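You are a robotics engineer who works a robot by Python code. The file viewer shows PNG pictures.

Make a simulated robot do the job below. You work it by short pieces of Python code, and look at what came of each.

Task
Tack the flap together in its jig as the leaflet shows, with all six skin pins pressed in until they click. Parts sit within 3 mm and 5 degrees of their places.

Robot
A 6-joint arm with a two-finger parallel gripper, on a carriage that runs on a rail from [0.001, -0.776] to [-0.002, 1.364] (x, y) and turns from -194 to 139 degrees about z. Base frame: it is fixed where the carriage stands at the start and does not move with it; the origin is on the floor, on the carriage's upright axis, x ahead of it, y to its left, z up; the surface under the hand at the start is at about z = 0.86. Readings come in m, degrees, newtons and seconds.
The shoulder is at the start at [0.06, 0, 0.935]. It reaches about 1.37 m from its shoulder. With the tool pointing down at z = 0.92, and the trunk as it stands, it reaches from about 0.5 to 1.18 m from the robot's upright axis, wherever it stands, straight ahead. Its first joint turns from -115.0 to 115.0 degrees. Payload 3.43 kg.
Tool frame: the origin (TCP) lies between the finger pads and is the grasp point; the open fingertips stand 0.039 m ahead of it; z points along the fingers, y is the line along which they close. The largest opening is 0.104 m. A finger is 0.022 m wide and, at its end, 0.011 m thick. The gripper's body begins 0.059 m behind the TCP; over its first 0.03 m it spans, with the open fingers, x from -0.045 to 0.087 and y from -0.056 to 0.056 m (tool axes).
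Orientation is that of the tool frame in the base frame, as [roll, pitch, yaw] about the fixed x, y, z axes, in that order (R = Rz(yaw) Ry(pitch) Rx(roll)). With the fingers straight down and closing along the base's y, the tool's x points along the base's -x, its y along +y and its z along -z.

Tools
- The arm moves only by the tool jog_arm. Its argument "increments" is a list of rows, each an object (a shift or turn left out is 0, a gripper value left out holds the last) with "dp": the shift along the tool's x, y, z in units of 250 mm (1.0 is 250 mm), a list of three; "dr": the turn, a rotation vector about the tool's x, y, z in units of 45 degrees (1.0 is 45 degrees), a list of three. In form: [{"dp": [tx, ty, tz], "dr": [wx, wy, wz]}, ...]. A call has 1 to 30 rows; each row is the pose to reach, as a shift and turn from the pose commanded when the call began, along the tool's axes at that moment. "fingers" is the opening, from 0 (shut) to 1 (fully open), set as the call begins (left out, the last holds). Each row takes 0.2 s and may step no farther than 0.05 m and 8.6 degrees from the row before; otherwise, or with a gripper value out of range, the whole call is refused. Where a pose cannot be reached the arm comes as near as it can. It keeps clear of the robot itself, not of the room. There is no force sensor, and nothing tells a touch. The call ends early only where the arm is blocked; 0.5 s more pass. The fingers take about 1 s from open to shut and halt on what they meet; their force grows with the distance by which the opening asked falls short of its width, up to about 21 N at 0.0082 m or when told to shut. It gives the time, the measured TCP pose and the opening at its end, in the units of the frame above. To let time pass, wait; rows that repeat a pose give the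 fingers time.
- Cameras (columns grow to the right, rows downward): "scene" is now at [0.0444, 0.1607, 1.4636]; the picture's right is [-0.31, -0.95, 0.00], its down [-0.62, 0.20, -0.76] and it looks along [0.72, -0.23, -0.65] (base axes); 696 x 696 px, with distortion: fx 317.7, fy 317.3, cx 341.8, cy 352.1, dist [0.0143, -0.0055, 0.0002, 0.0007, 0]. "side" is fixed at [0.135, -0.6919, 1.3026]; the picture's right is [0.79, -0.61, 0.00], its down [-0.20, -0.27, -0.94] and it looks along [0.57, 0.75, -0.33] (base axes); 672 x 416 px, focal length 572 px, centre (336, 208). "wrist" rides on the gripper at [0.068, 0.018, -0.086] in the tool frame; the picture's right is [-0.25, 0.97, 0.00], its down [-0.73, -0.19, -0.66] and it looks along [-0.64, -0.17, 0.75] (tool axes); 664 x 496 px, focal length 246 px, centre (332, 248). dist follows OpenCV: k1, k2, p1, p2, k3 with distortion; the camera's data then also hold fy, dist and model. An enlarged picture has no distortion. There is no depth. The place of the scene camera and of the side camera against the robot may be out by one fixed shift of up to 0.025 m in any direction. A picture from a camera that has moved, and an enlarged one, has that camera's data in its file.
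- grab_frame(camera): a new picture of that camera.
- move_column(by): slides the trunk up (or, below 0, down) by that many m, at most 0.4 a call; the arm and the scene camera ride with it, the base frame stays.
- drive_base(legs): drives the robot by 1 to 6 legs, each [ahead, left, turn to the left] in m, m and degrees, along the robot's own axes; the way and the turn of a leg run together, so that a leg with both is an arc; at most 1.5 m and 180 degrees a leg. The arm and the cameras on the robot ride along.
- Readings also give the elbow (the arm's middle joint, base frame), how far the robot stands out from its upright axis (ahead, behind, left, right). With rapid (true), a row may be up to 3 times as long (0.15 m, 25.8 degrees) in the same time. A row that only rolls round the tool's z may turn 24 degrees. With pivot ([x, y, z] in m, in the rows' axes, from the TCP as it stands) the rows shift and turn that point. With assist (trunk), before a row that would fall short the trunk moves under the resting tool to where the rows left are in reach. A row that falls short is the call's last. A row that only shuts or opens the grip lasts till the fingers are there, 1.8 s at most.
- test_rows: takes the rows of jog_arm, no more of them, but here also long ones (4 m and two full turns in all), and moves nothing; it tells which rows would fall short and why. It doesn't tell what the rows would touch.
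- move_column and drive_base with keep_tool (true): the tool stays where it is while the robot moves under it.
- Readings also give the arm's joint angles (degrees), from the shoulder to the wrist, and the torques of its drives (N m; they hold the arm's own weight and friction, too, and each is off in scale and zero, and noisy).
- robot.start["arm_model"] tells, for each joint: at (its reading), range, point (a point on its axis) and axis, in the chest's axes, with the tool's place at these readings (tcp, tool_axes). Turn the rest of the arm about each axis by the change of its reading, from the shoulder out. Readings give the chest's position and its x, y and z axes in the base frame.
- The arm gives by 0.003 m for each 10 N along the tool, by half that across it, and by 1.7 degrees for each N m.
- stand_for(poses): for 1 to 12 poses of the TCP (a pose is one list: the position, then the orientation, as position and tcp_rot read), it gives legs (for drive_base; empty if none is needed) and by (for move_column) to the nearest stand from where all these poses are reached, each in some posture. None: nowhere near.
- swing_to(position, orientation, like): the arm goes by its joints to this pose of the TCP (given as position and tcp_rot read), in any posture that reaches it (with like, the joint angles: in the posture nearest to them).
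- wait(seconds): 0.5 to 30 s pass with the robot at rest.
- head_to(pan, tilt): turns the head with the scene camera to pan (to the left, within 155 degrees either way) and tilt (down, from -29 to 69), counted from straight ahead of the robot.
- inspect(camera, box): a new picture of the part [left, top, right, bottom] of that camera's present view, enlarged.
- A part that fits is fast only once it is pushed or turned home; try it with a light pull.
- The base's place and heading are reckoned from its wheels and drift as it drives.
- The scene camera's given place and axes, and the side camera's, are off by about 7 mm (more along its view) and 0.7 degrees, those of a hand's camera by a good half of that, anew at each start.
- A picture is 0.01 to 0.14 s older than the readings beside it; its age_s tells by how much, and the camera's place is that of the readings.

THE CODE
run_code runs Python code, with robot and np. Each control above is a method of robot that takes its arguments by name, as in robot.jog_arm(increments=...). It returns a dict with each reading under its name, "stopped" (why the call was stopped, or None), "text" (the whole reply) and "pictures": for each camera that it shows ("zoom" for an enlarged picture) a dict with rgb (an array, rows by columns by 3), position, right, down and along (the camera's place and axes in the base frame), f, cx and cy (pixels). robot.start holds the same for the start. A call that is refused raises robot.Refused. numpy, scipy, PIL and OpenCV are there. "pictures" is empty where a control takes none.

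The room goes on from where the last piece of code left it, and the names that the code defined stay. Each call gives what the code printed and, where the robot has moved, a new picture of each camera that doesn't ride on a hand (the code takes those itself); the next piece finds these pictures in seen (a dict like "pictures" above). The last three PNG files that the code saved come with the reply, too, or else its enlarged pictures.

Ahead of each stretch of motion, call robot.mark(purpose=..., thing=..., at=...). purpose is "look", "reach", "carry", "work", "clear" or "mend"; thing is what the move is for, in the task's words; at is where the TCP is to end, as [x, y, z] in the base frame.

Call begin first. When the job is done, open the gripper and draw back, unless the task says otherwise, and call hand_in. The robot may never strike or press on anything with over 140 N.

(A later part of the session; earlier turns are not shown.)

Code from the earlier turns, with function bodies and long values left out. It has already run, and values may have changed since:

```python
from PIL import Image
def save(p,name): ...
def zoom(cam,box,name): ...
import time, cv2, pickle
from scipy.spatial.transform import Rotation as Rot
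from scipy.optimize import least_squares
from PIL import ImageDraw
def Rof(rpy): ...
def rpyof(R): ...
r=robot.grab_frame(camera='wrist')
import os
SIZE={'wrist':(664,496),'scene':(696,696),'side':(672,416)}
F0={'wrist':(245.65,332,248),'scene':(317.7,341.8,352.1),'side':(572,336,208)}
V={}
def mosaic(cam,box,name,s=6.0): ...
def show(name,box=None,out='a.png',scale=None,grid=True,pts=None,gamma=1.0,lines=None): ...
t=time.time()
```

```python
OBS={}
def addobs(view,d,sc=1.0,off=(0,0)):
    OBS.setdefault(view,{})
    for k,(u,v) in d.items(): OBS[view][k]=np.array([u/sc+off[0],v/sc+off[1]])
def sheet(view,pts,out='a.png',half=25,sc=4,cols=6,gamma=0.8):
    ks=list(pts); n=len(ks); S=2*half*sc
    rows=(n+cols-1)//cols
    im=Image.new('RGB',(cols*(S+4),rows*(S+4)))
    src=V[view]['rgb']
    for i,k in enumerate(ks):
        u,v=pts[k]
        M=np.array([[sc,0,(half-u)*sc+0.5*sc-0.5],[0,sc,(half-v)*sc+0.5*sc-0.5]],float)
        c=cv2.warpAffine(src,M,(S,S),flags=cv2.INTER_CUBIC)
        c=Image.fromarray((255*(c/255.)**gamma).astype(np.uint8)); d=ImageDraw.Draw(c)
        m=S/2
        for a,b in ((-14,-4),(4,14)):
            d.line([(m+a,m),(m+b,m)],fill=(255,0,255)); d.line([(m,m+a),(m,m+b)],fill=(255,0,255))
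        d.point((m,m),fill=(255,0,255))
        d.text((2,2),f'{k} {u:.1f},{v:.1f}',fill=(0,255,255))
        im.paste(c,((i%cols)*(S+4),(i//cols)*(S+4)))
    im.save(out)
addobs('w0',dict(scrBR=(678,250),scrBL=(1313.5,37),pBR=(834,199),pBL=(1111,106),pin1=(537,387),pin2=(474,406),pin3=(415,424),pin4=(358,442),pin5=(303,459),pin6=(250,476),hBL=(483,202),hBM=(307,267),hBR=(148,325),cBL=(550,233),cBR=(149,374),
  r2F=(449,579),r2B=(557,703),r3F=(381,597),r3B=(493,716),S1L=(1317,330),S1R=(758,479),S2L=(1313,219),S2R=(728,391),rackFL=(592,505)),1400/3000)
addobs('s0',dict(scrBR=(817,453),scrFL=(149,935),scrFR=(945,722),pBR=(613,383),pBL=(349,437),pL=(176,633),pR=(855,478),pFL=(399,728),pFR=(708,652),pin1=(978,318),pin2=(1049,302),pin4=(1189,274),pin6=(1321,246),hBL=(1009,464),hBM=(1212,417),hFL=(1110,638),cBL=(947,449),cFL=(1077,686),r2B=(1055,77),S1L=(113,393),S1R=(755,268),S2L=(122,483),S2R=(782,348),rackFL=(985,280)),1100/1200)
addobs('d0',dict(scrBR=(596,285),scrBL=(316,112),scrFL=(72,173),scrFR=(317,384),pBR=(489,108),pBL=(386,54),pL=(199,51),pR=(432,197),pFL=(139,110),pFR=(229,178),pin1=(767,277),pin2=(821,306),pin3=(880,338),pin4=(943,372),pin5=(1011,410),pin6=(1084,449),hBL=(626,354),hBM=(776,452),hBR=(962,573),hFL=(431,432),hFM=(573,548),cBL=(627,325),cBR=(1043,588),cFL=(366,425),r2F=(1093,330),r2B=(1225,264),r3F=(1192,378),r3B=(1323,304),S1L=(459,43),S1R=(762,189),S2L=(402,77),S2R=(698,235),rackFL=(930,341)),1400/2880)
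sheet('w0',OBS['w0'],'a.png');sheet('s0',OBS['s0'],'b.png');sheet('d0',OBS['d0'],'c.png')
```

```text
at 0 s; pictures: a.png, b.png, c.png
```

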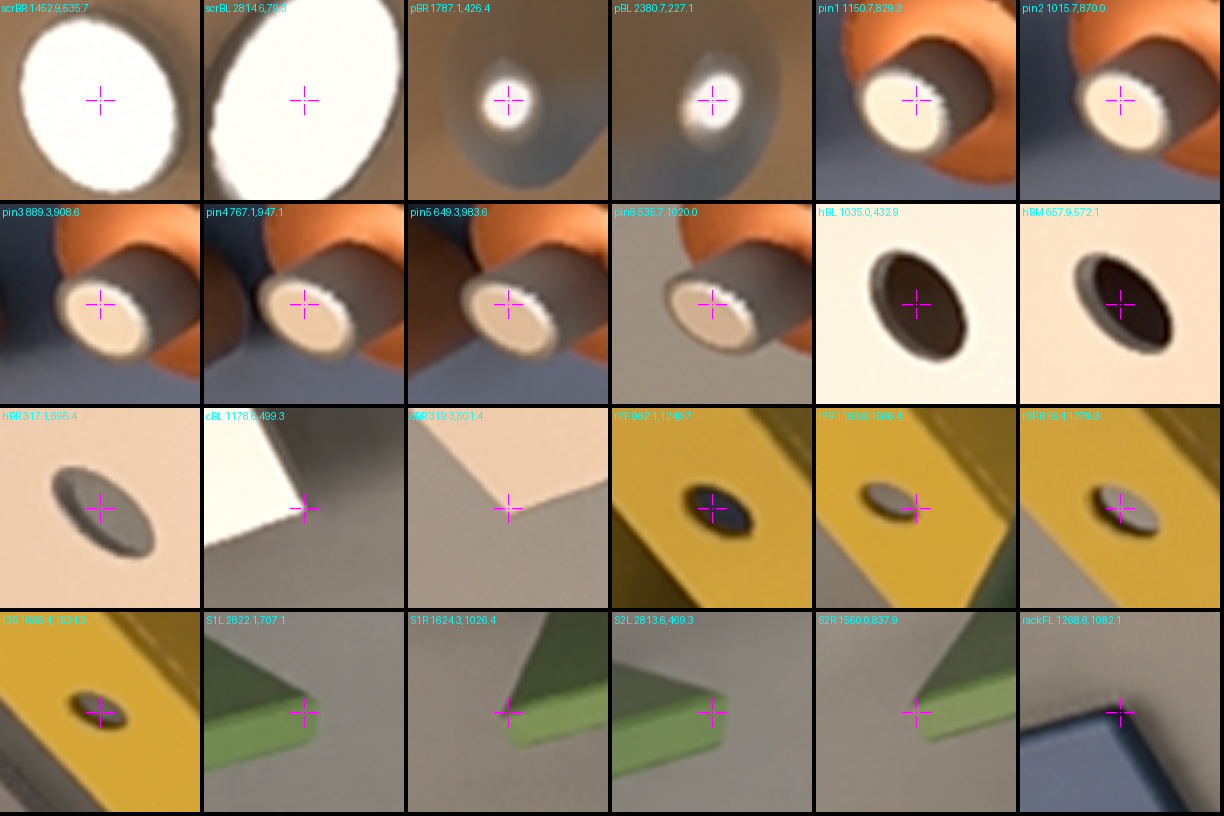

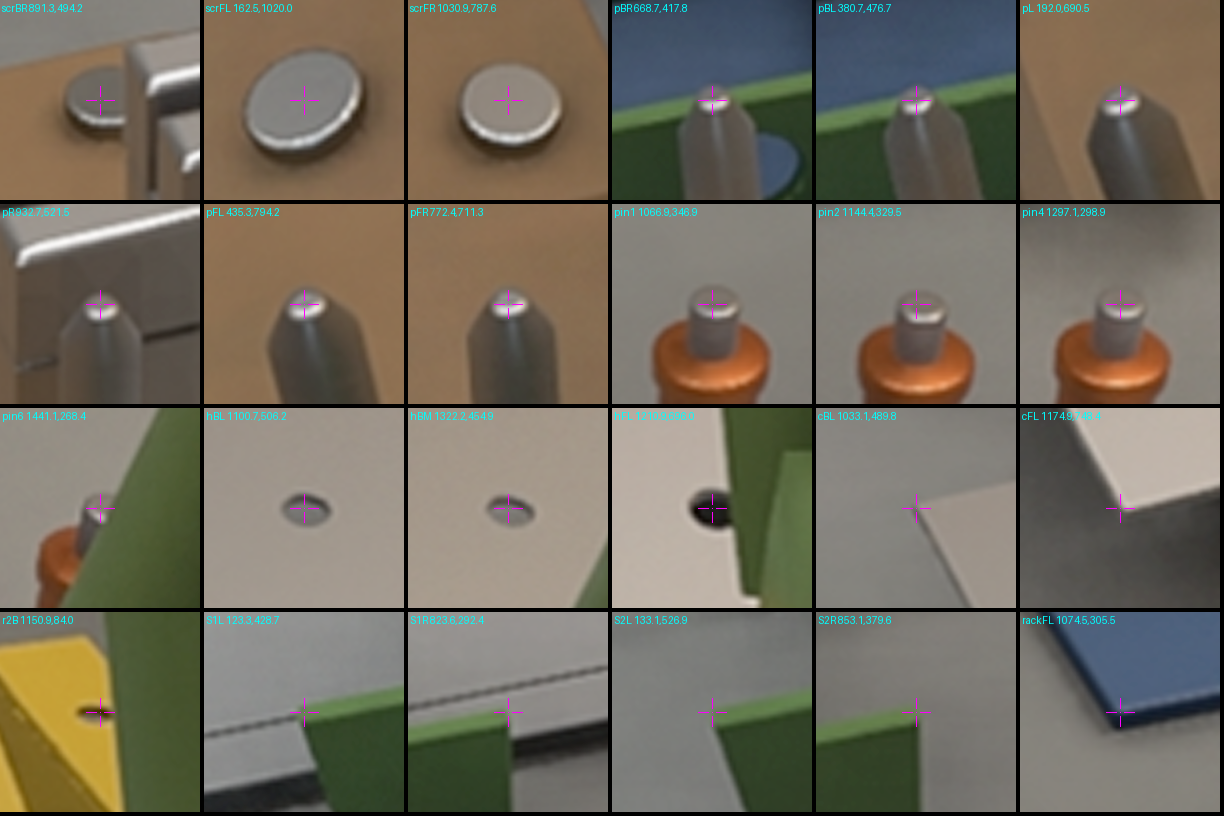

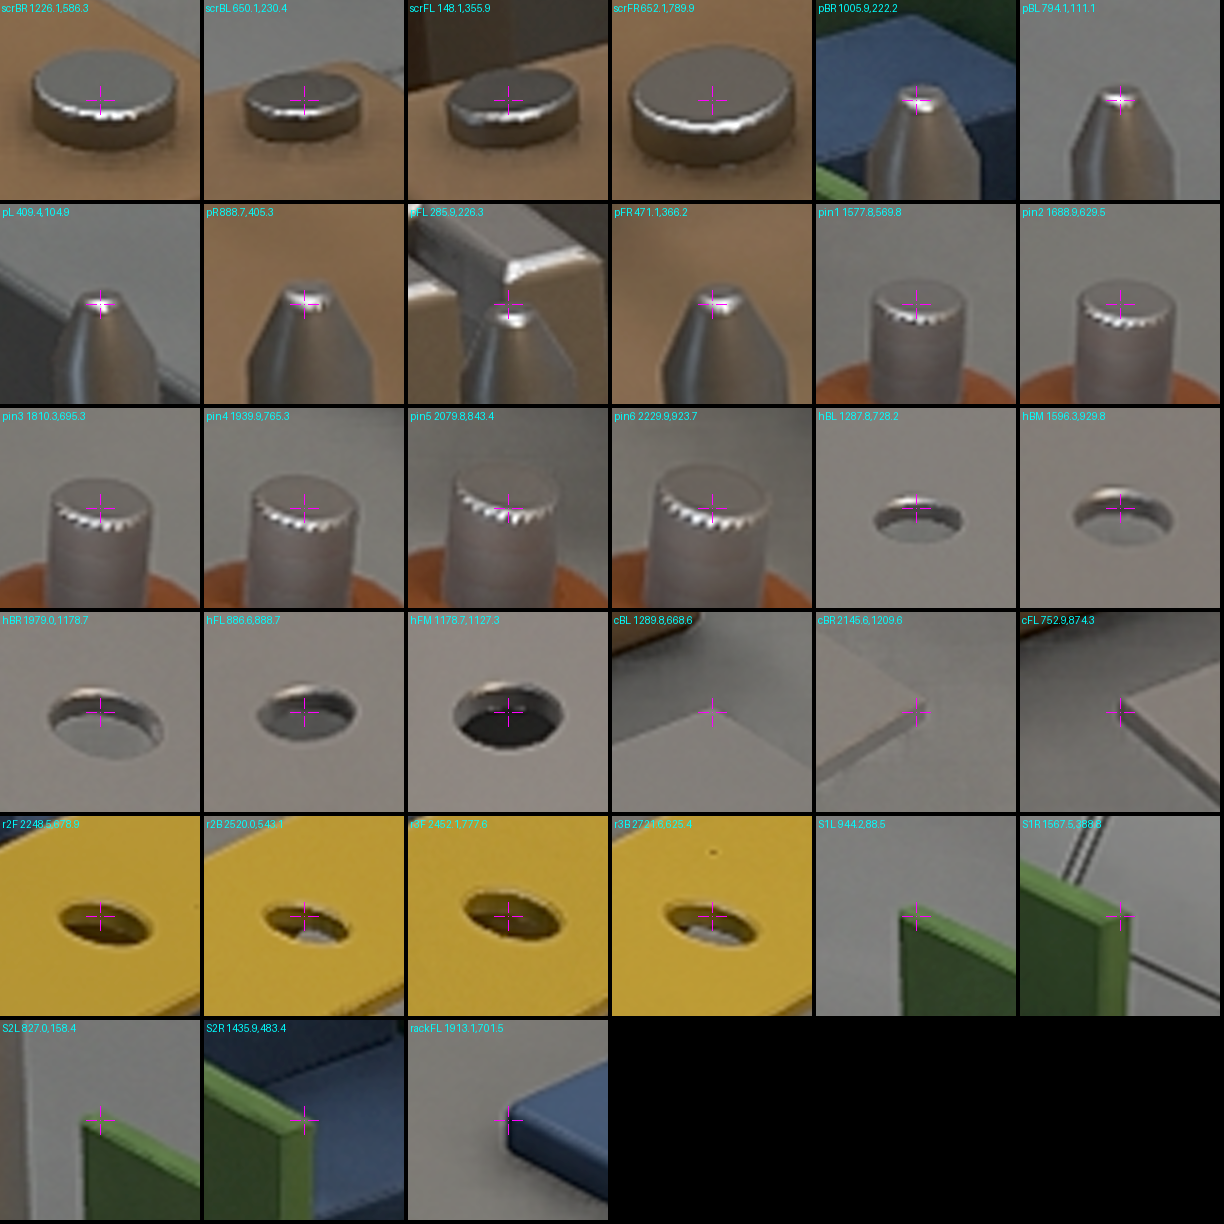

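```python
def refine(view,d,keys=None,half=25,sc=4,cols=6):
    ks=list(OBS[view]) if keys is None else list(keys); S=2*half*sc
    for k,xy in d.items():
        i=ks.index(k); cx=(i%cols)*(S+4)+S/2; cy=(i//cols)*(S+4)+S/2
        if xy is None: continue
        assert abs(xy[0]-cx)<=S/2 and abs(xy[1]-cy)<=S/2,(k,xy,cx,cy)
        OBS[view][k]=OBS[view][k]+(np.array(xy)-[cx,cy])/sc
    for k,xy in d.items():
        if xy is None: del OBS[view][k]
refine('w0',dict(scrBR=(99,105),scrBL=(306,100),pBR=(507,104),pBL=(714,102),pin1=(904,114),pin2=(1124,114),pin3=(103,319),pin4=(306,318),pin5=(510,318),pin6=(711,316),hBL=(918,306),hBM=(1124,304),hBR=(103,513),cBL=(306,511),cBR=(511,516),r2F=(718,511),r2B=(890,501),r3F=(1125,512),r3B=(98,710),S1L=(315,718),S1R=(510,732),S2L=(725,720),S2R=(921,724),rackFL=(1108,713)))
refine('s0',dict(scrBR=(108,97),scrFL=(304,100),scrFR=(510,103),pBR=(713,98),pBL=(916,99),pL=(1120,99),pR=(100,305),pFL=(306,303),pFR=(510,302),pin1=(714,302),pin2=(920,307),pin4=(1120,304),pin6=None,hBL=(306,510),hBM=(511,511),hFL=(715,509),cBL=(917,508),cFL=(1125,509),r2B=(97,713),S1L=(300,714),S1R=(510,717),S2L=(712,716),S2R=(918,716),rackFL=(1114,716)))
refine('d0',dict(scrBR=(104,84),scrBL=(303,95),scrFL=(512,96),scrFR=(712,88),pBR=(917,96),pBL=(1119,96),pL=(100,300),pR=(307,296),pFL=(512,314),pFR=(716,299),pin1=(918,299),pin2=(1125,303),pin3=(101,502),pin4=(304,500),pin5=(507,490),pin6=(713,494),hBL=(918,520),hBM=(1123,517),hBR=(106,724),hFL=(306,713),hFM=(508,716),cBL=(714,706),cBR=(924,704),cFL=(1119,700),r2F=(105,924),r2B=(307,924),r3F=(514,915),r3B=(712,923),S1L=(908,908),S1R=(1116,917),S2L=(91,1116),S2R=(296,1127),rackFL=(510,1108)))
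CAL={'wrist':np.zeros(6),'scene':np.zeros(6),'side':np.zeros(6)}
DV={}   # per-view corrections
def campose(name,cal=None,dv=None):
    v=V[name]; c=(CAL if cal is None else cal)[v['cam']]
    R=v['R']@Rot.from_rotvec(c[3:]).as_matrix(); p=v['position']+v['R']@c[:3]
    d=(DV if dv is None else dv).get(name)
    if d is not None:
        p=p+d[:3]; R=Rot.from_rotvec(d[3:]).as_matrix()@R
    return p,R
def proj(name,P,pose=None):
    v=V[name]; p,R=campose(name) if pose is None else pose
    q=(np.asarray(P)-p)@R
    return np.stack([v['f']*q[...,0]/q[...,2]+v['cx'],v['f']*q[...,1]/q[...,2]+v['cy']],-1)
def ray(name,uv):
    v=V[name]; p,R=campose(name)
    d=R@np.array([(uv[0]-v['cx'])/v['f'],(uv[1]-v['cy'])/v['f'],1.]); return p,d/np.linalg.norm(d)
def onplane(name,uv,z=None,P0=None,n=None):
    p,d=ray(name,uv)
    if z is not None: P0=np.array([0,0,z]); n=np.array([0,0,1.])
    return p+d*((np.asarray(P0)-p)@n)/(d@n)
def tri(d,err=False):
    A=np.zeros((3,3)); b=np.zeros(3); rs=[]
    for n,uv in d.items():
        p,e=ray(n,uv); M=np.eye(3)-np.outer(e,e); A+=M; b+=M@p; rs.append((p,M))
    X=np.linalg.solve(A,b)
    return (X,[round(1000*np.linalg.norm(M@(X-p)),2) for p,M in rs]) if err else X
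LEVEL=[['scrBR','scrBL','scrFL','scrFR'],['pin1','pin2','pin3','pin4','pin5','pin6'],['hBL','hBM','hBR','hFL','hFM','cBL','cBR','cFL'],['S1L','S1R'],['S2L','S2R'],['pBR','pBL'],['pFL','pFR'],['pL','pR'],['r2F','r3F'],['r2B','r3B']]
PT={}
def bundle(verbose=True,sp=0.0003,sr=0.001):
    global CAL,DV
    views=[n for n in OBS if OBS[n]]
    cnt={}
    for n in views:
        for k in OBS[n]: cnt.setdefault(k,[]).append(n)
    keys=[k for k in cnt if len(cnt[k])>=2]
    X0=np.array([tri({n:OBS[n][k] for n in cnt[k]}) for k in keys])
    cams=['wrist','scene','side']; mv=[n for n in views if V[n]['cam']!='side']
    idx={k:i for i,k in enumerate(keys)}
    vi={n:([idx[k] for k in OBS[n] if k in idx],np.array([OBS[n][k] for k in OBS[n] if k in idx])) for n in views}
    def unpack(x):
        cal={c:x[6*i:6*i+6] for i,c in enumerate(cams)}
        dv={n:x[18+6*i:24+6*i] for i,n in enumerate(mv)}
        return cal,dv,x[18+6*len(mv):].reshape(-1,3)
    def res(x):
        cal,dv,X=unpack(x); r=[]
        for n in views:
            if len(vi[n][0]): r.append(((proj(n,X[vi[n][0]],campose(n,cal,dv))-vi[n][1])/0.7).ravel())
        r.append(cal['wrist']/np.r_[[.003]*3,[.005]*3])
        for c in ('scene','side'): r.append(cal[c]/np.r_[[.015]*3,[.01]*3])
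        r.append((V['s0']['R']@cal['scene'][:3]-V['d0']['R']@cal['side'][:3])/0.008)
        for n in mv: r.append(dv[n]/np.r_[[sp]*3,[sr]*3])
        for L in LEVEL:
            z=np.array([X[idx[k],2] for k in L if k in idx])
            if len(z)>1: r.append((z-z.mean())/0.0002)
        return np.concatenate(r)
    x0=np.r_[np.concatenate([CAL[c] for c in cams]),np.zeros(6*len(mv)),X0.ravel()]
    s=least_squares(res,x0,x_scale=0.001,loss='soft_l1',f_scale=2)
    cal,dv,X=unpack(s.x); CAL={c:cal[c].copy() for c in cal}; DV={n:dv[n].copy() for n in dv}
    for k in keys: PT[k]=X[idx[k]].copy()
    C=np.linalg.pinv(s.jac.T@s.jac); sd=np.sqrt(np.diag(C))
    if verbose:
        for i,c in enumerate(cams): print(c,CAL[c][:3]*1000,np.degrees(CAL[c][3:]),'sd',(sd[6*i:6*i+3]*1000).round(2))
        for n in views:
            if not len(vi[n][0]): continue
            e=np.linalg.norm(proj(n,X[vi[n][0]])-vi[n][1],axis=1)
            print(n,'rms %.2f'%np.sqrt((e**2).mean()),[(keys[j],round(q,1)) for j,q in zip(vi[n][0],e) if q>2], (DV[n][:3]*1000).round(2) if n in DV else '',np.degrees(DV[n][3:]).round(2) if n in DV else '')
    return keys,sd[18+6*len(mv):].reshape(-1,3)
keys,sd=bundle()
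for k,s in zip(keys,sd): print(k,PT[k],(s*1000).round(1))
```

```text
wrist [ 0.0892 -0.944  -0.1547] [ 0.2578 -0.0702  0.0964] sd [2.91 2.96 2.9 ]
scene [ 0.2139 -9.1565  3.468 ] [ 0.1499  0.1388 -0.1523] sd [3.79 3.66 4.93]
side [12.4456 -8.972   0.3145] [-0.1935  0.2237 -0.318 ] sd [4.59 3.95 7.15]
w0 rms 0.29 [] [-0.01  0.   -0.  ] [ 0.    0.01 -0.  ]
s0 rms 0.52 [] [-0.  0. -0.] [-0. -0. -0.]
d0 rms 0.30 []  
scrBR [ 0.6584 -0.0333  0.8725] [3.2 3.1 4.6]
scrBL [0.6575 0.2911 0.8725] [3.2 3.4 4.6]
pBR [0.6544 0.0659 0.9479] [3.1 2.9 4.1]
pBL [0.654  0.184  0.9478] [3.1 3.1 4.1]
pin1 [ 0.6958 -0.1314  0.9058] [3.3 3.4 4.4]
pin2 [ 0.6958 -0.1715  0.9058] [3.3 3.6 4.4]
pin3 [ 0.6959 -0.2117  0.9058] [3.4 3.7 4.4]
pin4 [ 0.696  -0.2518  0.9059] [3.4 3.9 4.4]
pin5 [ 0.6962 -0.2919  0.9058] [3.5 4.2 4.4]
pin6 [ 0.6963 -0.332   0.9059] [3.6 4.4 4.4]
hBL [ 0.6136 -0.1166  0.8804] [3.2 3.3 4.5]
hBM [ 0.6139 -0.2269  0.8804] [3.3 3.8 4.5]
hBR [ 0.6142 -0.3372  0.8803] [3.5 4.4 4.5]
cBL [ 0.634  -0.0916  0.8803] [3.2 3.2 4.5]
cBR [ 0.6347 -0.3623  0.8802] [3.5 4.5 4.5]
r2F [ 0.7899 -0.2672  0.9025] [3.7 4.1 4.4]
r2B [ 0.9063 -0.2654  0.9028] [4.2 4.2 4.4]
r3F [ 0.7902 -0.3233  0.9025] [3.8 4.4 4.4]
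r3B [ 0.9064 -0.3215  0.9028] [4.2 4.5 4.4]
S1L [0.7796 0.2945 0.8979] [3.5 3.5 4.4]
S1R [ 0.7807 -0.0358  0.8979] [3.5 3.2 4.4]
S2L [0.7297 0.2944 0.8817] [3.4 3.4 4.5]
S2R [ 0.7306 -0.0358  0.8817] [3.3 3.1 4.5]
rackFL [ 0.7815 -0.1718  0.8573] [3.6 3.6 4.7]
scrFL [0.4809 0.2905 0.8724] [3.3 3.4 4.6]
scrFR [ 0.482  -0.0337  0.8725] [3.2 3.1 4.6]
pL [0.5607 0.2604 0.9476] [3.1 3.3 4.1]
pR [ 0.5616 -0.019   0.9475] [3.1 3.1 4.1]
pFL [0.4878 0.1836 0.9475] [3.2 3.1 4.1]
pFR [0.4879 0.0654 0.9476] [3.1 3.  4.1]
hFL [ 0.4973 -0.1167  0.8803] [3.2 3.4 4.5]
cFL [ 0.4767 -0.092   0.8803] [3.3 3.3 4.5]
at 0 s; pictures: none, as the robot has not moved
```

```python
show('d0',[680,380,1160,800],'a.png',gamma=0.8)
show('s0',[860,440,1060,760],'b.png',gamma=0.8)
show('s0',[60,620,260,980],'c.png',gamma=0.8)
```

```text
at 0 s; pictures: a.png, b.png, c.png
```

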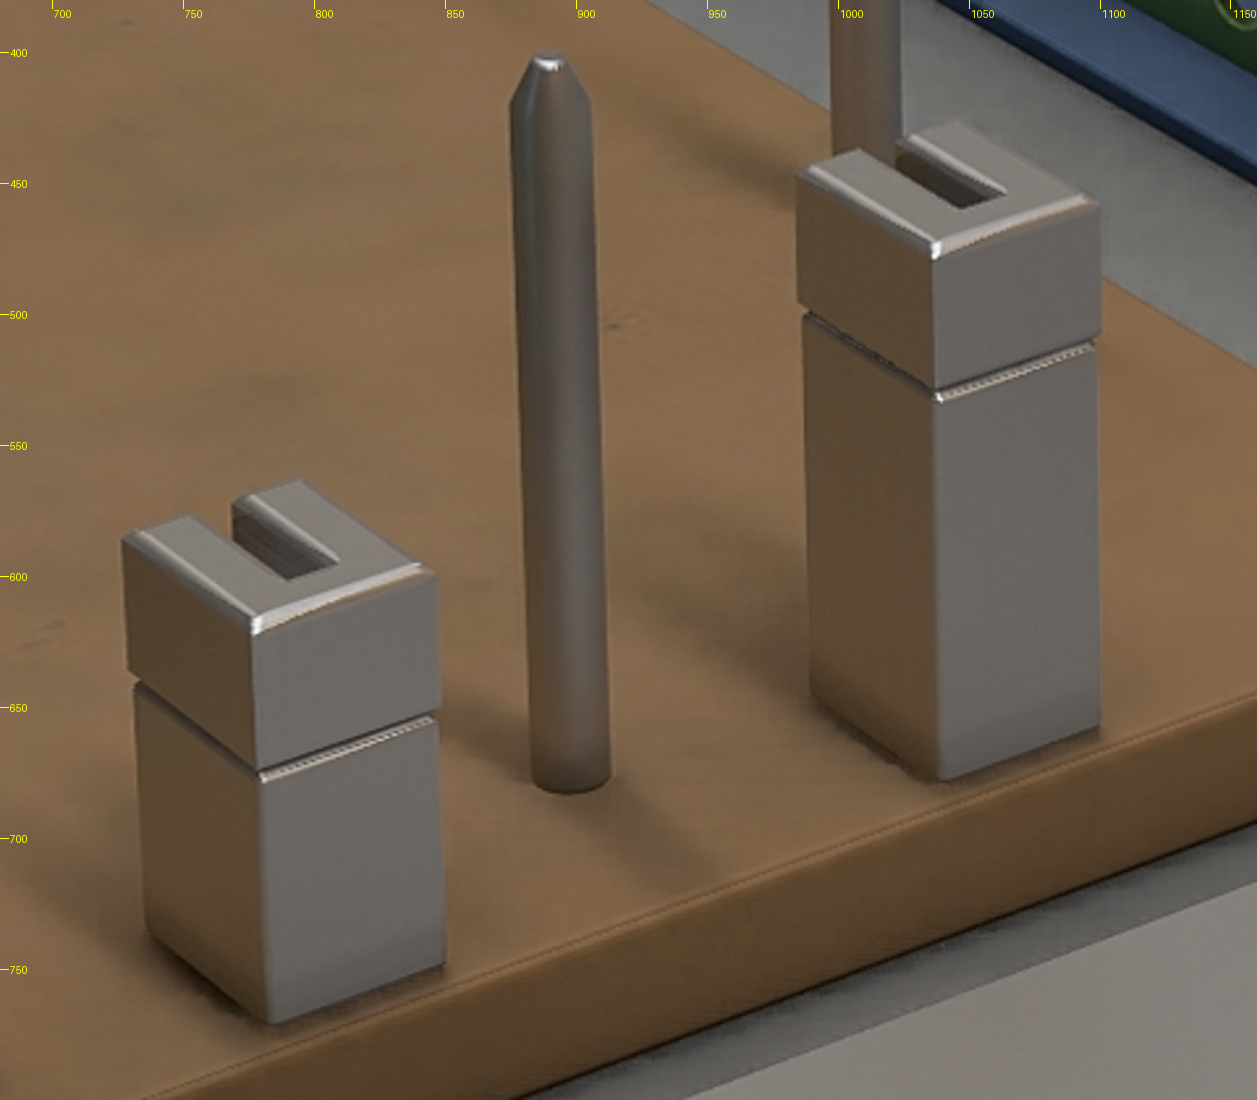

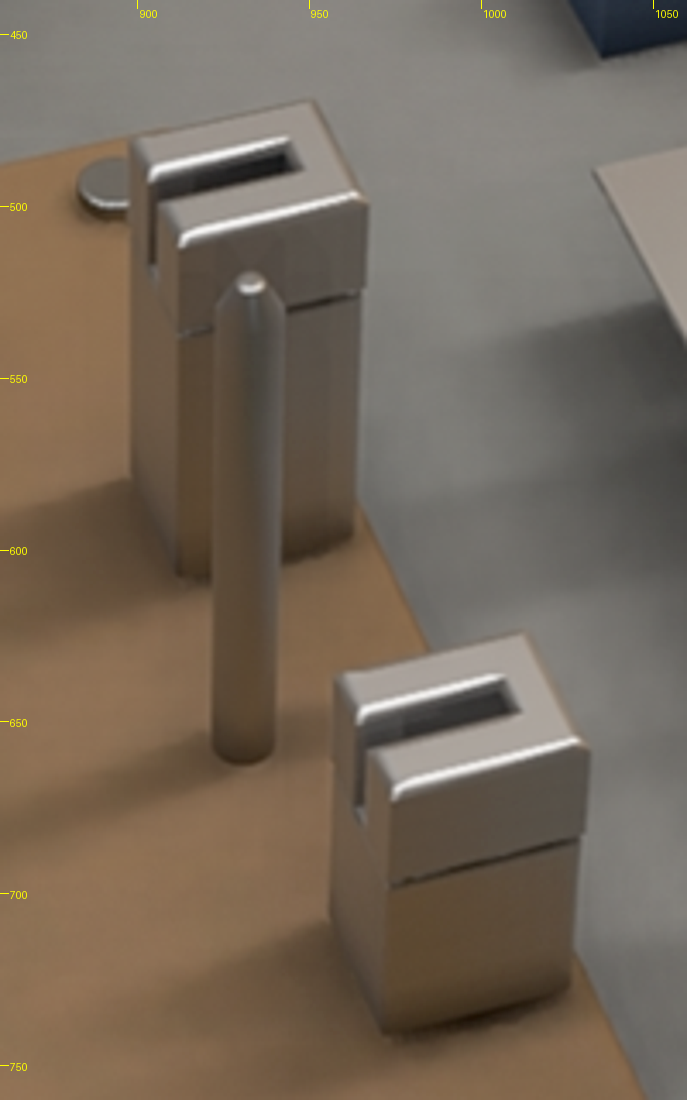

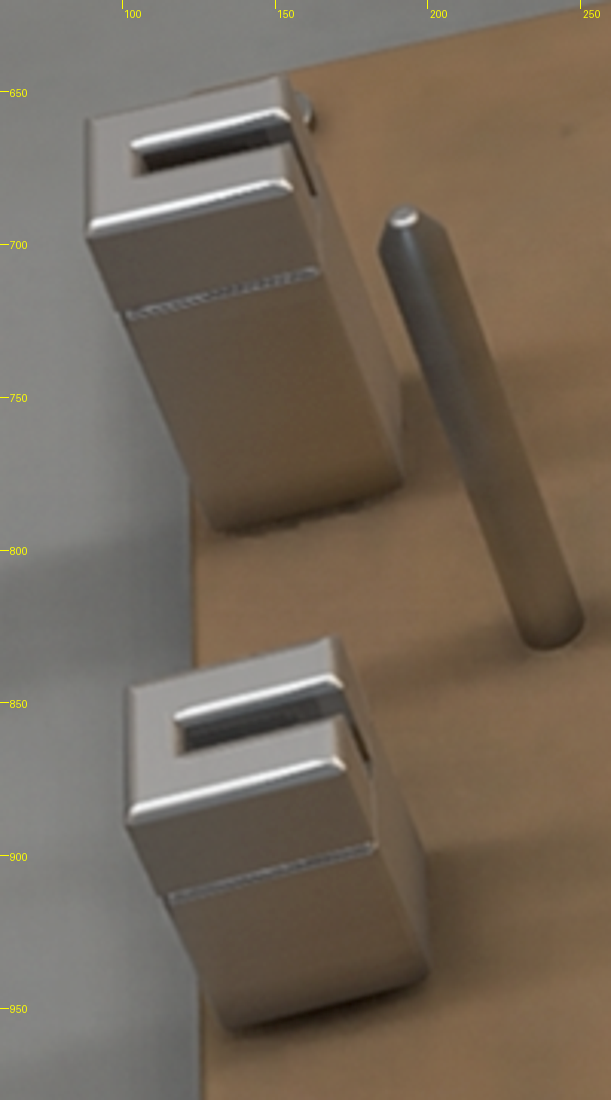

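```python
def ortho(name,O,ex,ey,ur,vr,res=None,out='a.png',gamma=0.8,step=None,maxw=1400,maxh=1000,pts=None):
    O=np.array(O,float);ex=np.array(ex,float);ey=np.array(ey,float)
    if res is None: res=max(abs(ur[1]-ur[0])/maxw,abs(vr[1]-vr[0])/maxh)
    su=np.sign(ur[1]-ur[0]); sv=np.sign(vr[1]-vr[0])
    us=ur[0]+su*res*(np.arange(int(abs(ur[1]-ur[0])/res))+.5); vs=vr[0]+sv*res*(np.arange(int(abs(vr[1]-vr[0])/res))+.5)
    P=O+us[None,:,None]*ex+vs[:,None,None]*ey
    uv=(proj(name,P)-0.5).astype(np.float32)
    im=cv2.remap(V[name]['rgb'],uv[...,0],uv[...,1],cv2.INTER_CUBIC)
    if out is False: return im,us,vs
    c=Image.fromarray((255*(im/255.)**gamma).astype(np.uint8)); d=ImageDraw.Draw(c,'RGBA')
    if step is None: step=[q for q in (.001,.002,.005,.01,.02,.05,.1) if q/res>=45][0]
    for u in np.arange(np.ceil(min(ur)/step),max(ur)/step)*step:
        x=(u-ur[0])*su/res; d.line([(x,0),(x,c.size[1])],fill=(0,255,255,50)); d.text((x+2,2),'%.0f'%(u*1000),fill=(255,255,0))
    for v in np.arange(np.ceil(min(vr)/step),max(vr)/step)*step:
        y=(v-vr[0])*sv/res; d.line([(0,y),(c.size[0],y)],fill=(0,255,255,50)); d.text((2,y+1),'%.0f'%(v*1000),fill=(255,255,0))
    if pts is not None:
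        for (u,v) in pts:
            x=(u-ur[0])*su/res; y=(v-vr[0])*sv/res
            d.line([(x-6,y),(x+6,y)],fill=(255,0,255)); d.line([(x,y-6),(x,y+6)],fill=(255,0,255))
    if out: c.save(out)
    return c
def top(name,z,xr,yr,out='a.png',**k):
    # picture: right = -y, up = +x
    return ortho(name,[0,0,z],[0,1,0],[1,0,0],(max(yr),min(yr)),(max(xr),min(xr)),out=out,**k)
def stack(ims,out,horiz=False):
    if horiz:
        W=sum(i.size[0]+4 for i in ims);H=max(i.size[1] for i in ims)
    else:
        W=max(i.size[0] for i in ims);H=sum(i.size[1]+4 for i in ims)
    c=Image.new('RGB',(W,H));o=0
    for i in ims:
        c.paste(i,(o,0) if horiz else (0,o)); o+=(i.size[0] if horiz else i.size[1])+4
    c.save(out)
A=lambda x,y:(680+x/2.619,380+y/2.619); B=lambda x,y:(860+x/3.4375,440+y/3.4375)
print('back R fork outer front corner top',tri({'d0':A(935,246),'s0':B(366,198)},1))
print('front R fork outer front corner top',tri({'d0':A(255,622),'s0':B(588,743)},1))
print('back R seam',tri({'d0':A(936,393),'s0':B(363,291)},1))
print('front R seam',tri({'d0':A(261,772),'s0':B(583,837)},1))
print('back R base',tri({'d0':A(942,781),'s0':B(354,540)},1))
print('front R base',tri({'d0':A(272,1025),'s0':B(571,990)},1))
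stack([ortho('d0',[0.7785,0,0],[0,1,0],[0,0,1],(0.31,-0.05),(0.91,0.845),out=None),ortho('s0',[0.7785,0,0],[0,1,0],[0,0,1],(0.31,-0.05),(0.91,0.845),out=None),
ortho('d0',[0.7285,0,0],[0,1,0],[0,0,1],(0.31,-0.05),(0.91,0.845),out=None),ortho('s0',[0.7285,0,0],[0,1,0],[0,0,1],(0.31,-0.05),(0.91,0.845),out=None)],'a.png')
```

```text
back R fork outer front corner top (array([ 0.5896, -0.0432,  0.9288]), [np.float64(0.19), np.float64(0.19)])
front R fork outer front corner top (array([ 0.5131, -0.0434,  0.9128]), [np.float64(0.11), np.float64(0.11)])
back R seam (array([ 0.5896, -0.0432,  0.9132]), [np.float64(0.04), np.float64(0.04)])
front R seam (array([ 0.5129, -0.0434,  0.8971]), [np.float64(0.2), np.float64(0.2)])
back R base (array([ 0.5896, -0.0429,  0.8701]), [np.float64(0.31), np.float64(0.31)])
front R base (array([ 0.513 , -0.0432,  0.8701]), [np.float64(0.2), np.float64(0.2)])
at 0 s; pictures: a.png
```

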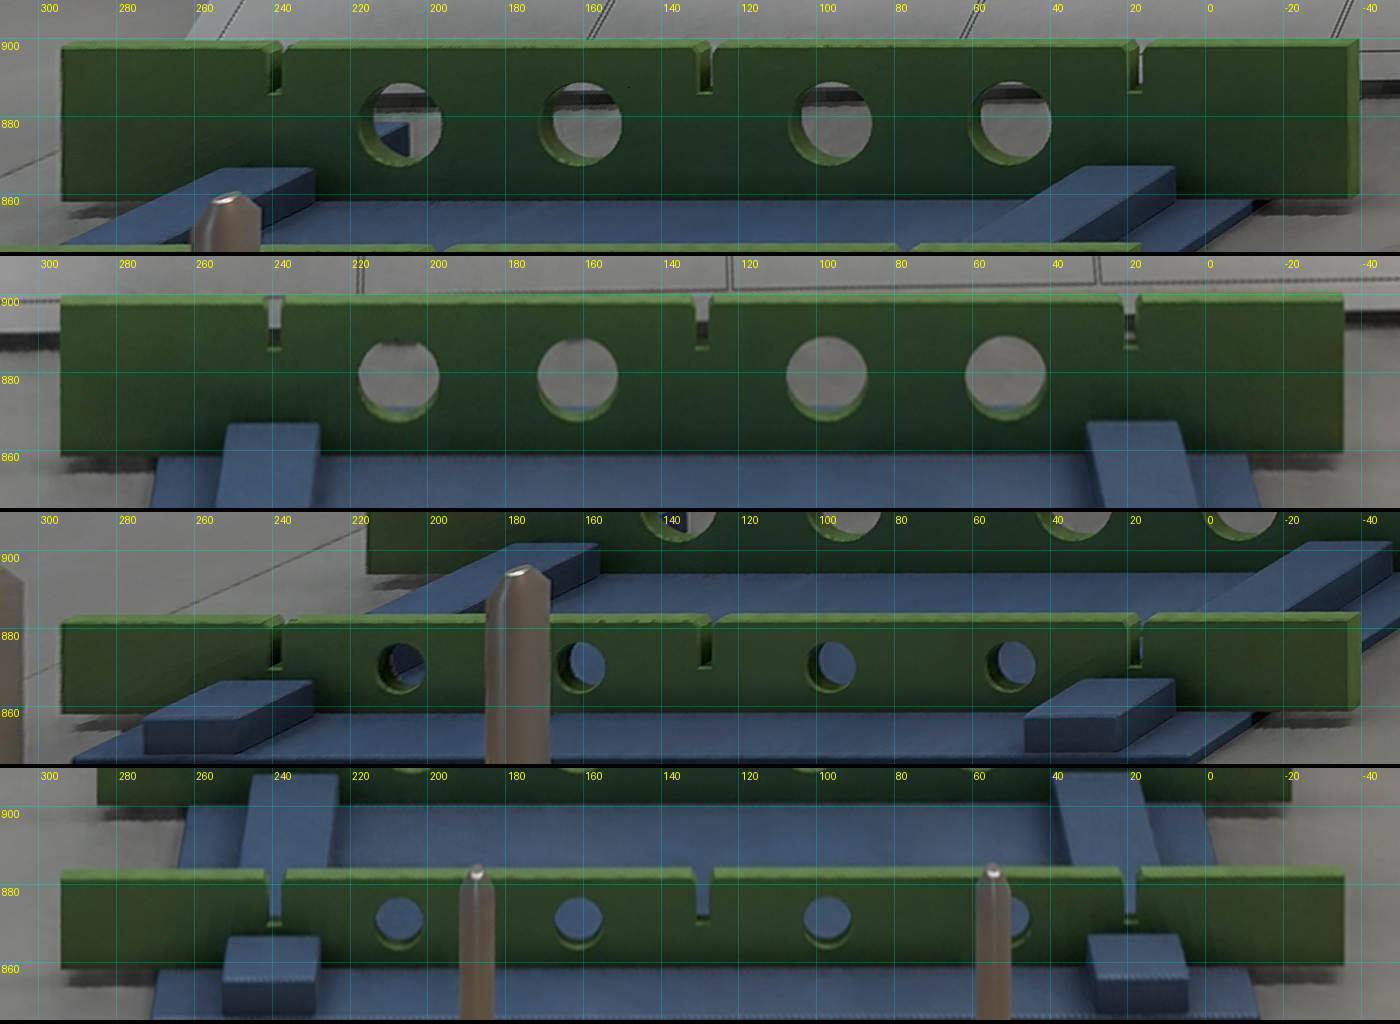

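```python
ims=[top('s0',0.9288,(0.583,0.617),(0.273,0.307),out=None,maxw=450,step=.005),top('s0',0.9288,(0.583,0.617),(-0.05,-0.016),out=None,maxw=450,step=.005),top('w0',0.9288,(0.583,0.617),(-0.05,-0.016),out=None,maxw=450,step=.005)]
stack(ims,'t1.png',1)
ims=[top('s0',0.9128,(0.506,0.540),(0.273,0.307),out=None,maxw=450,step=.005),top('s0',0.9128,(0.506,0.540),(-0.05,-0.016),out=None,maxw=450,step=.005),top('d0',0.9128,(0.506,0.540),(-0.05,-0.016),out=None,maxw=450,step=.005)]
stack(ims,'t2.png',1)
stack([Image.open('t1.png'),Image.open('t2.png')],'a.png')
stack([top('d0',0.9027,(0.76,0.94),(-0.24,-0.345),out=None,maxh=900),top('w0',0.9027,(0.76,0.94),(-0.24,-0.345),out=None,maxh=900)],'b.png',1)
show('d0',[2050,400,2850,1020],'c.png',gamma=0.8)
```

```text
at 0 s; pictures: a.png, b.png, c.png
```

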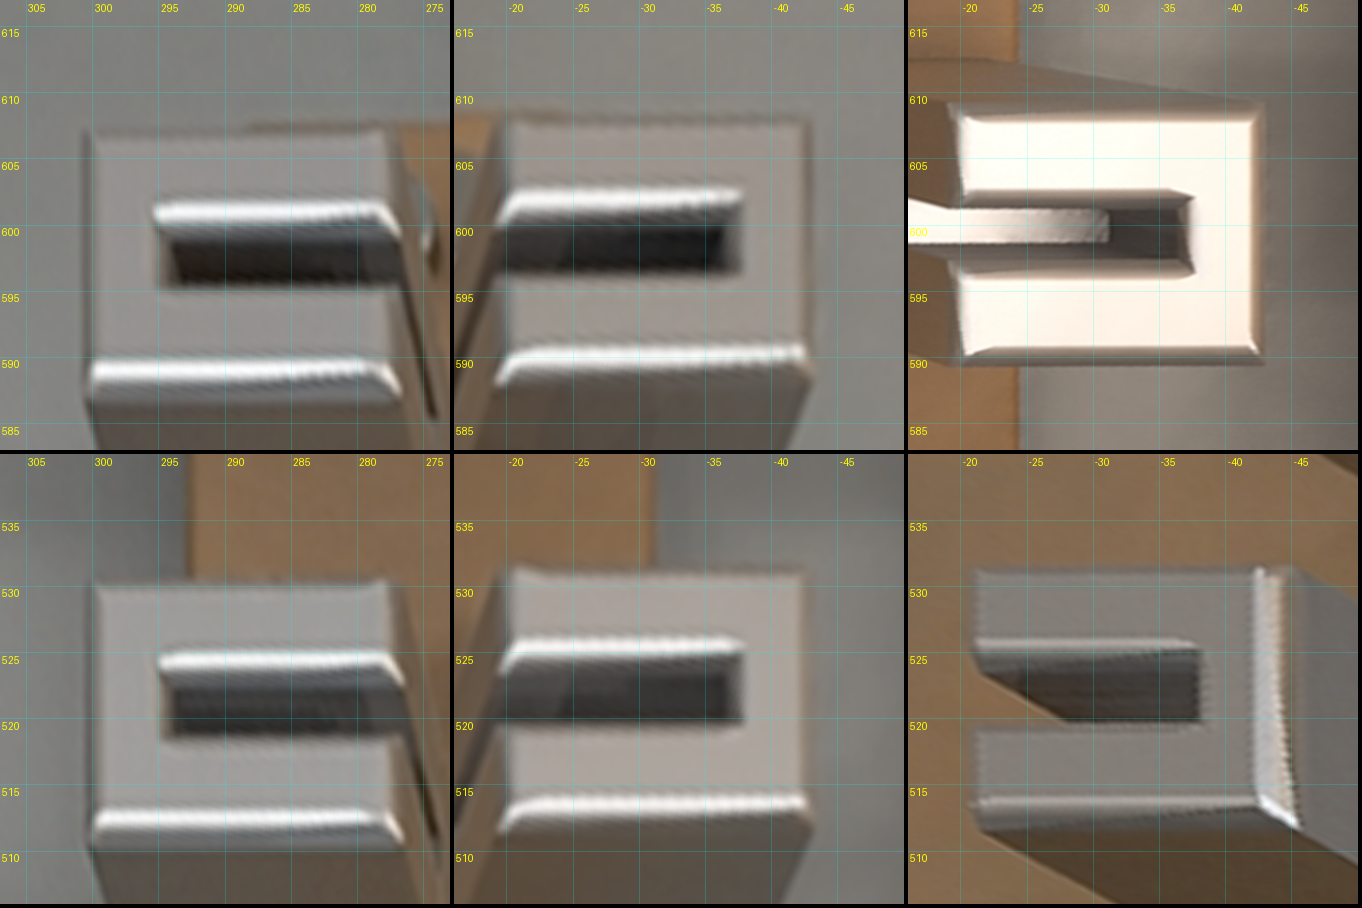

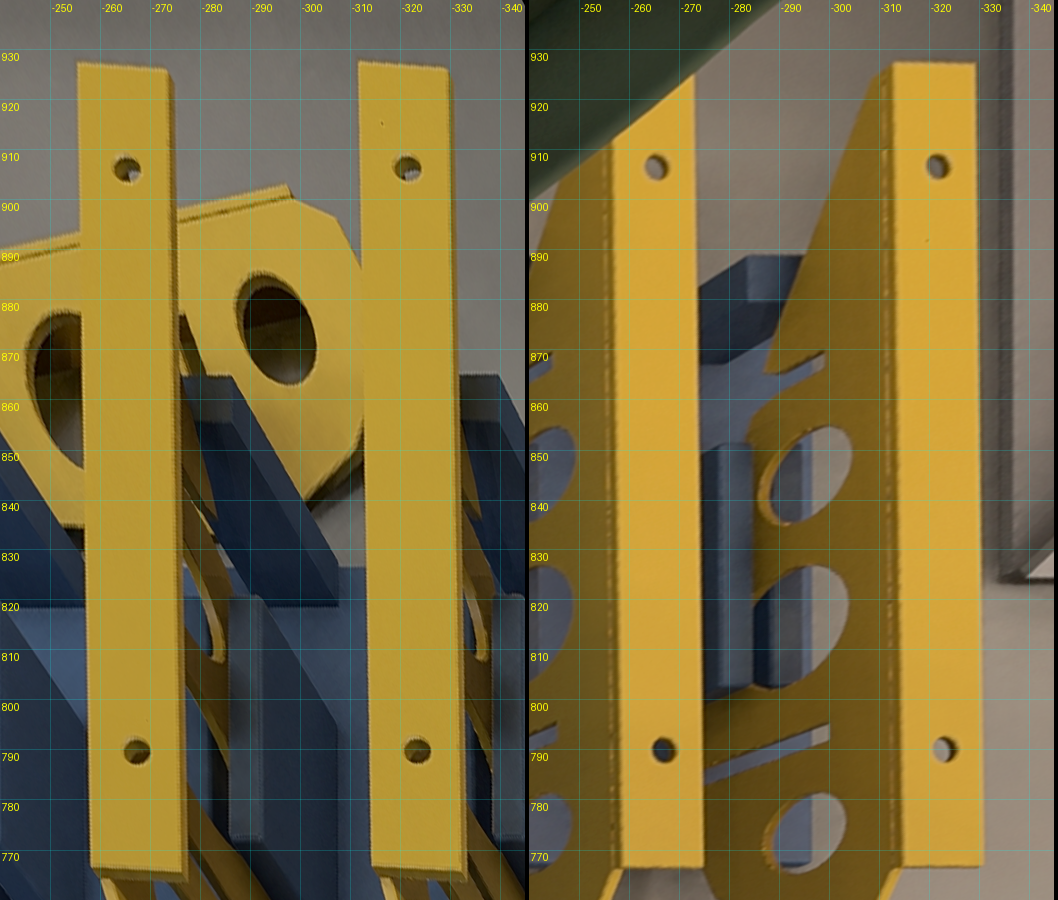

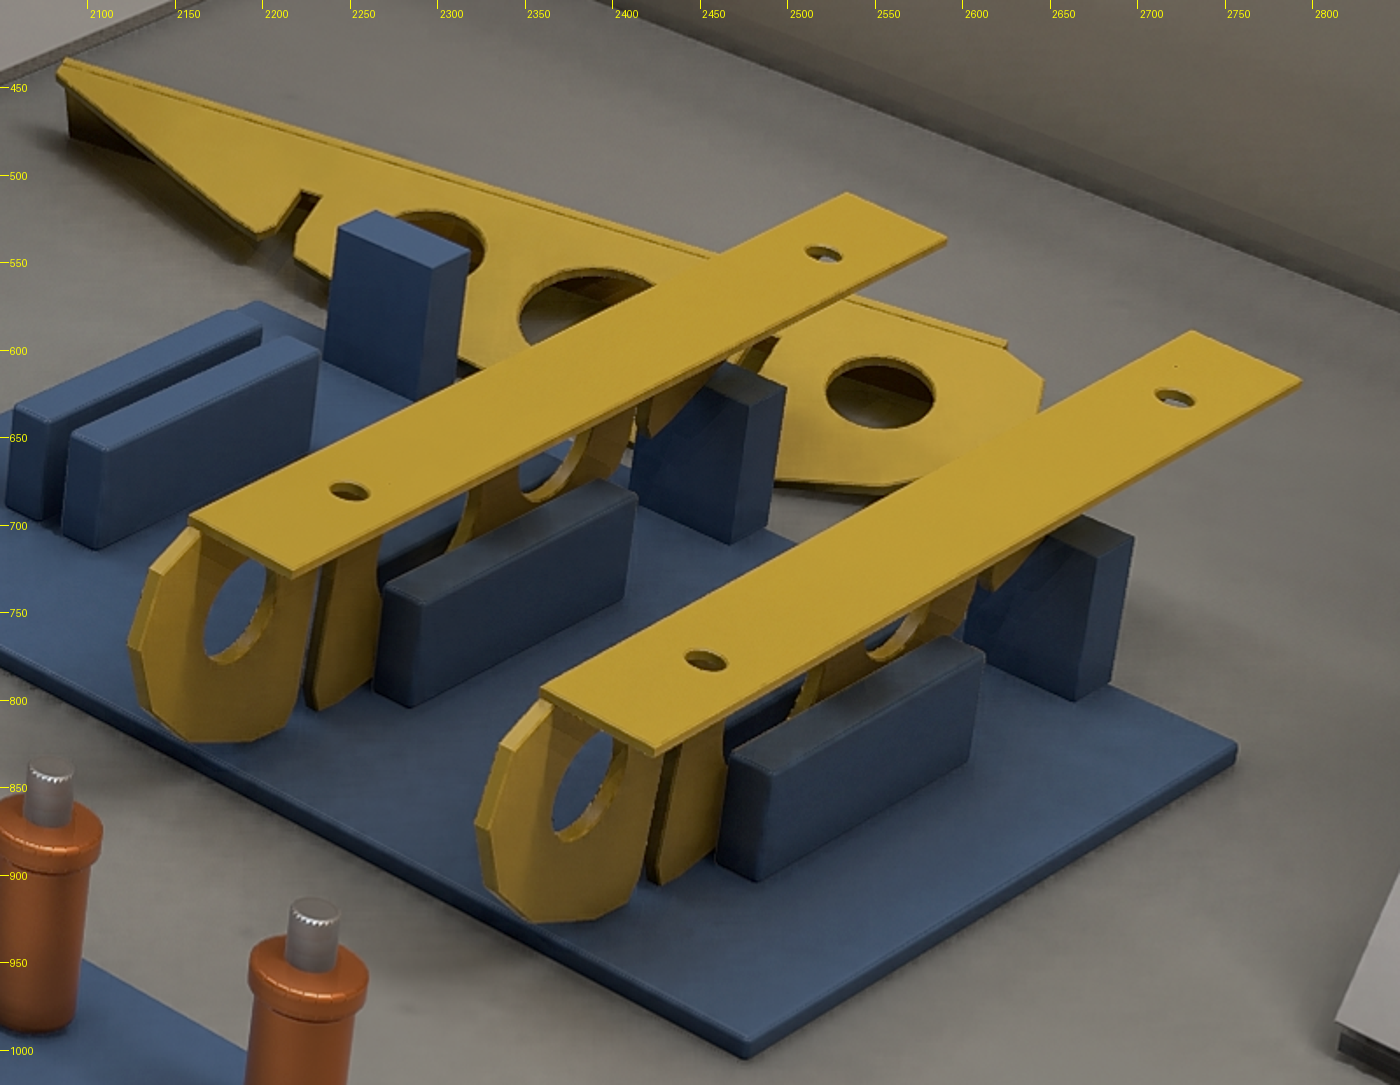

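```python
mosaic('side',[255,0,375,110],'dg')
mosaic('scene',[205,130,325,275],'sg')
mosaic('wrist',[120,140,600,380],'wg',s=3)
show('dg',out='a.png',gamma=0.7);show('sg',out='b.png',gamma=0.7);show('wg',out='c.png',gamma=0.6)
```

```text
at 0 s; pictures: a.png, b.png, c.png
```

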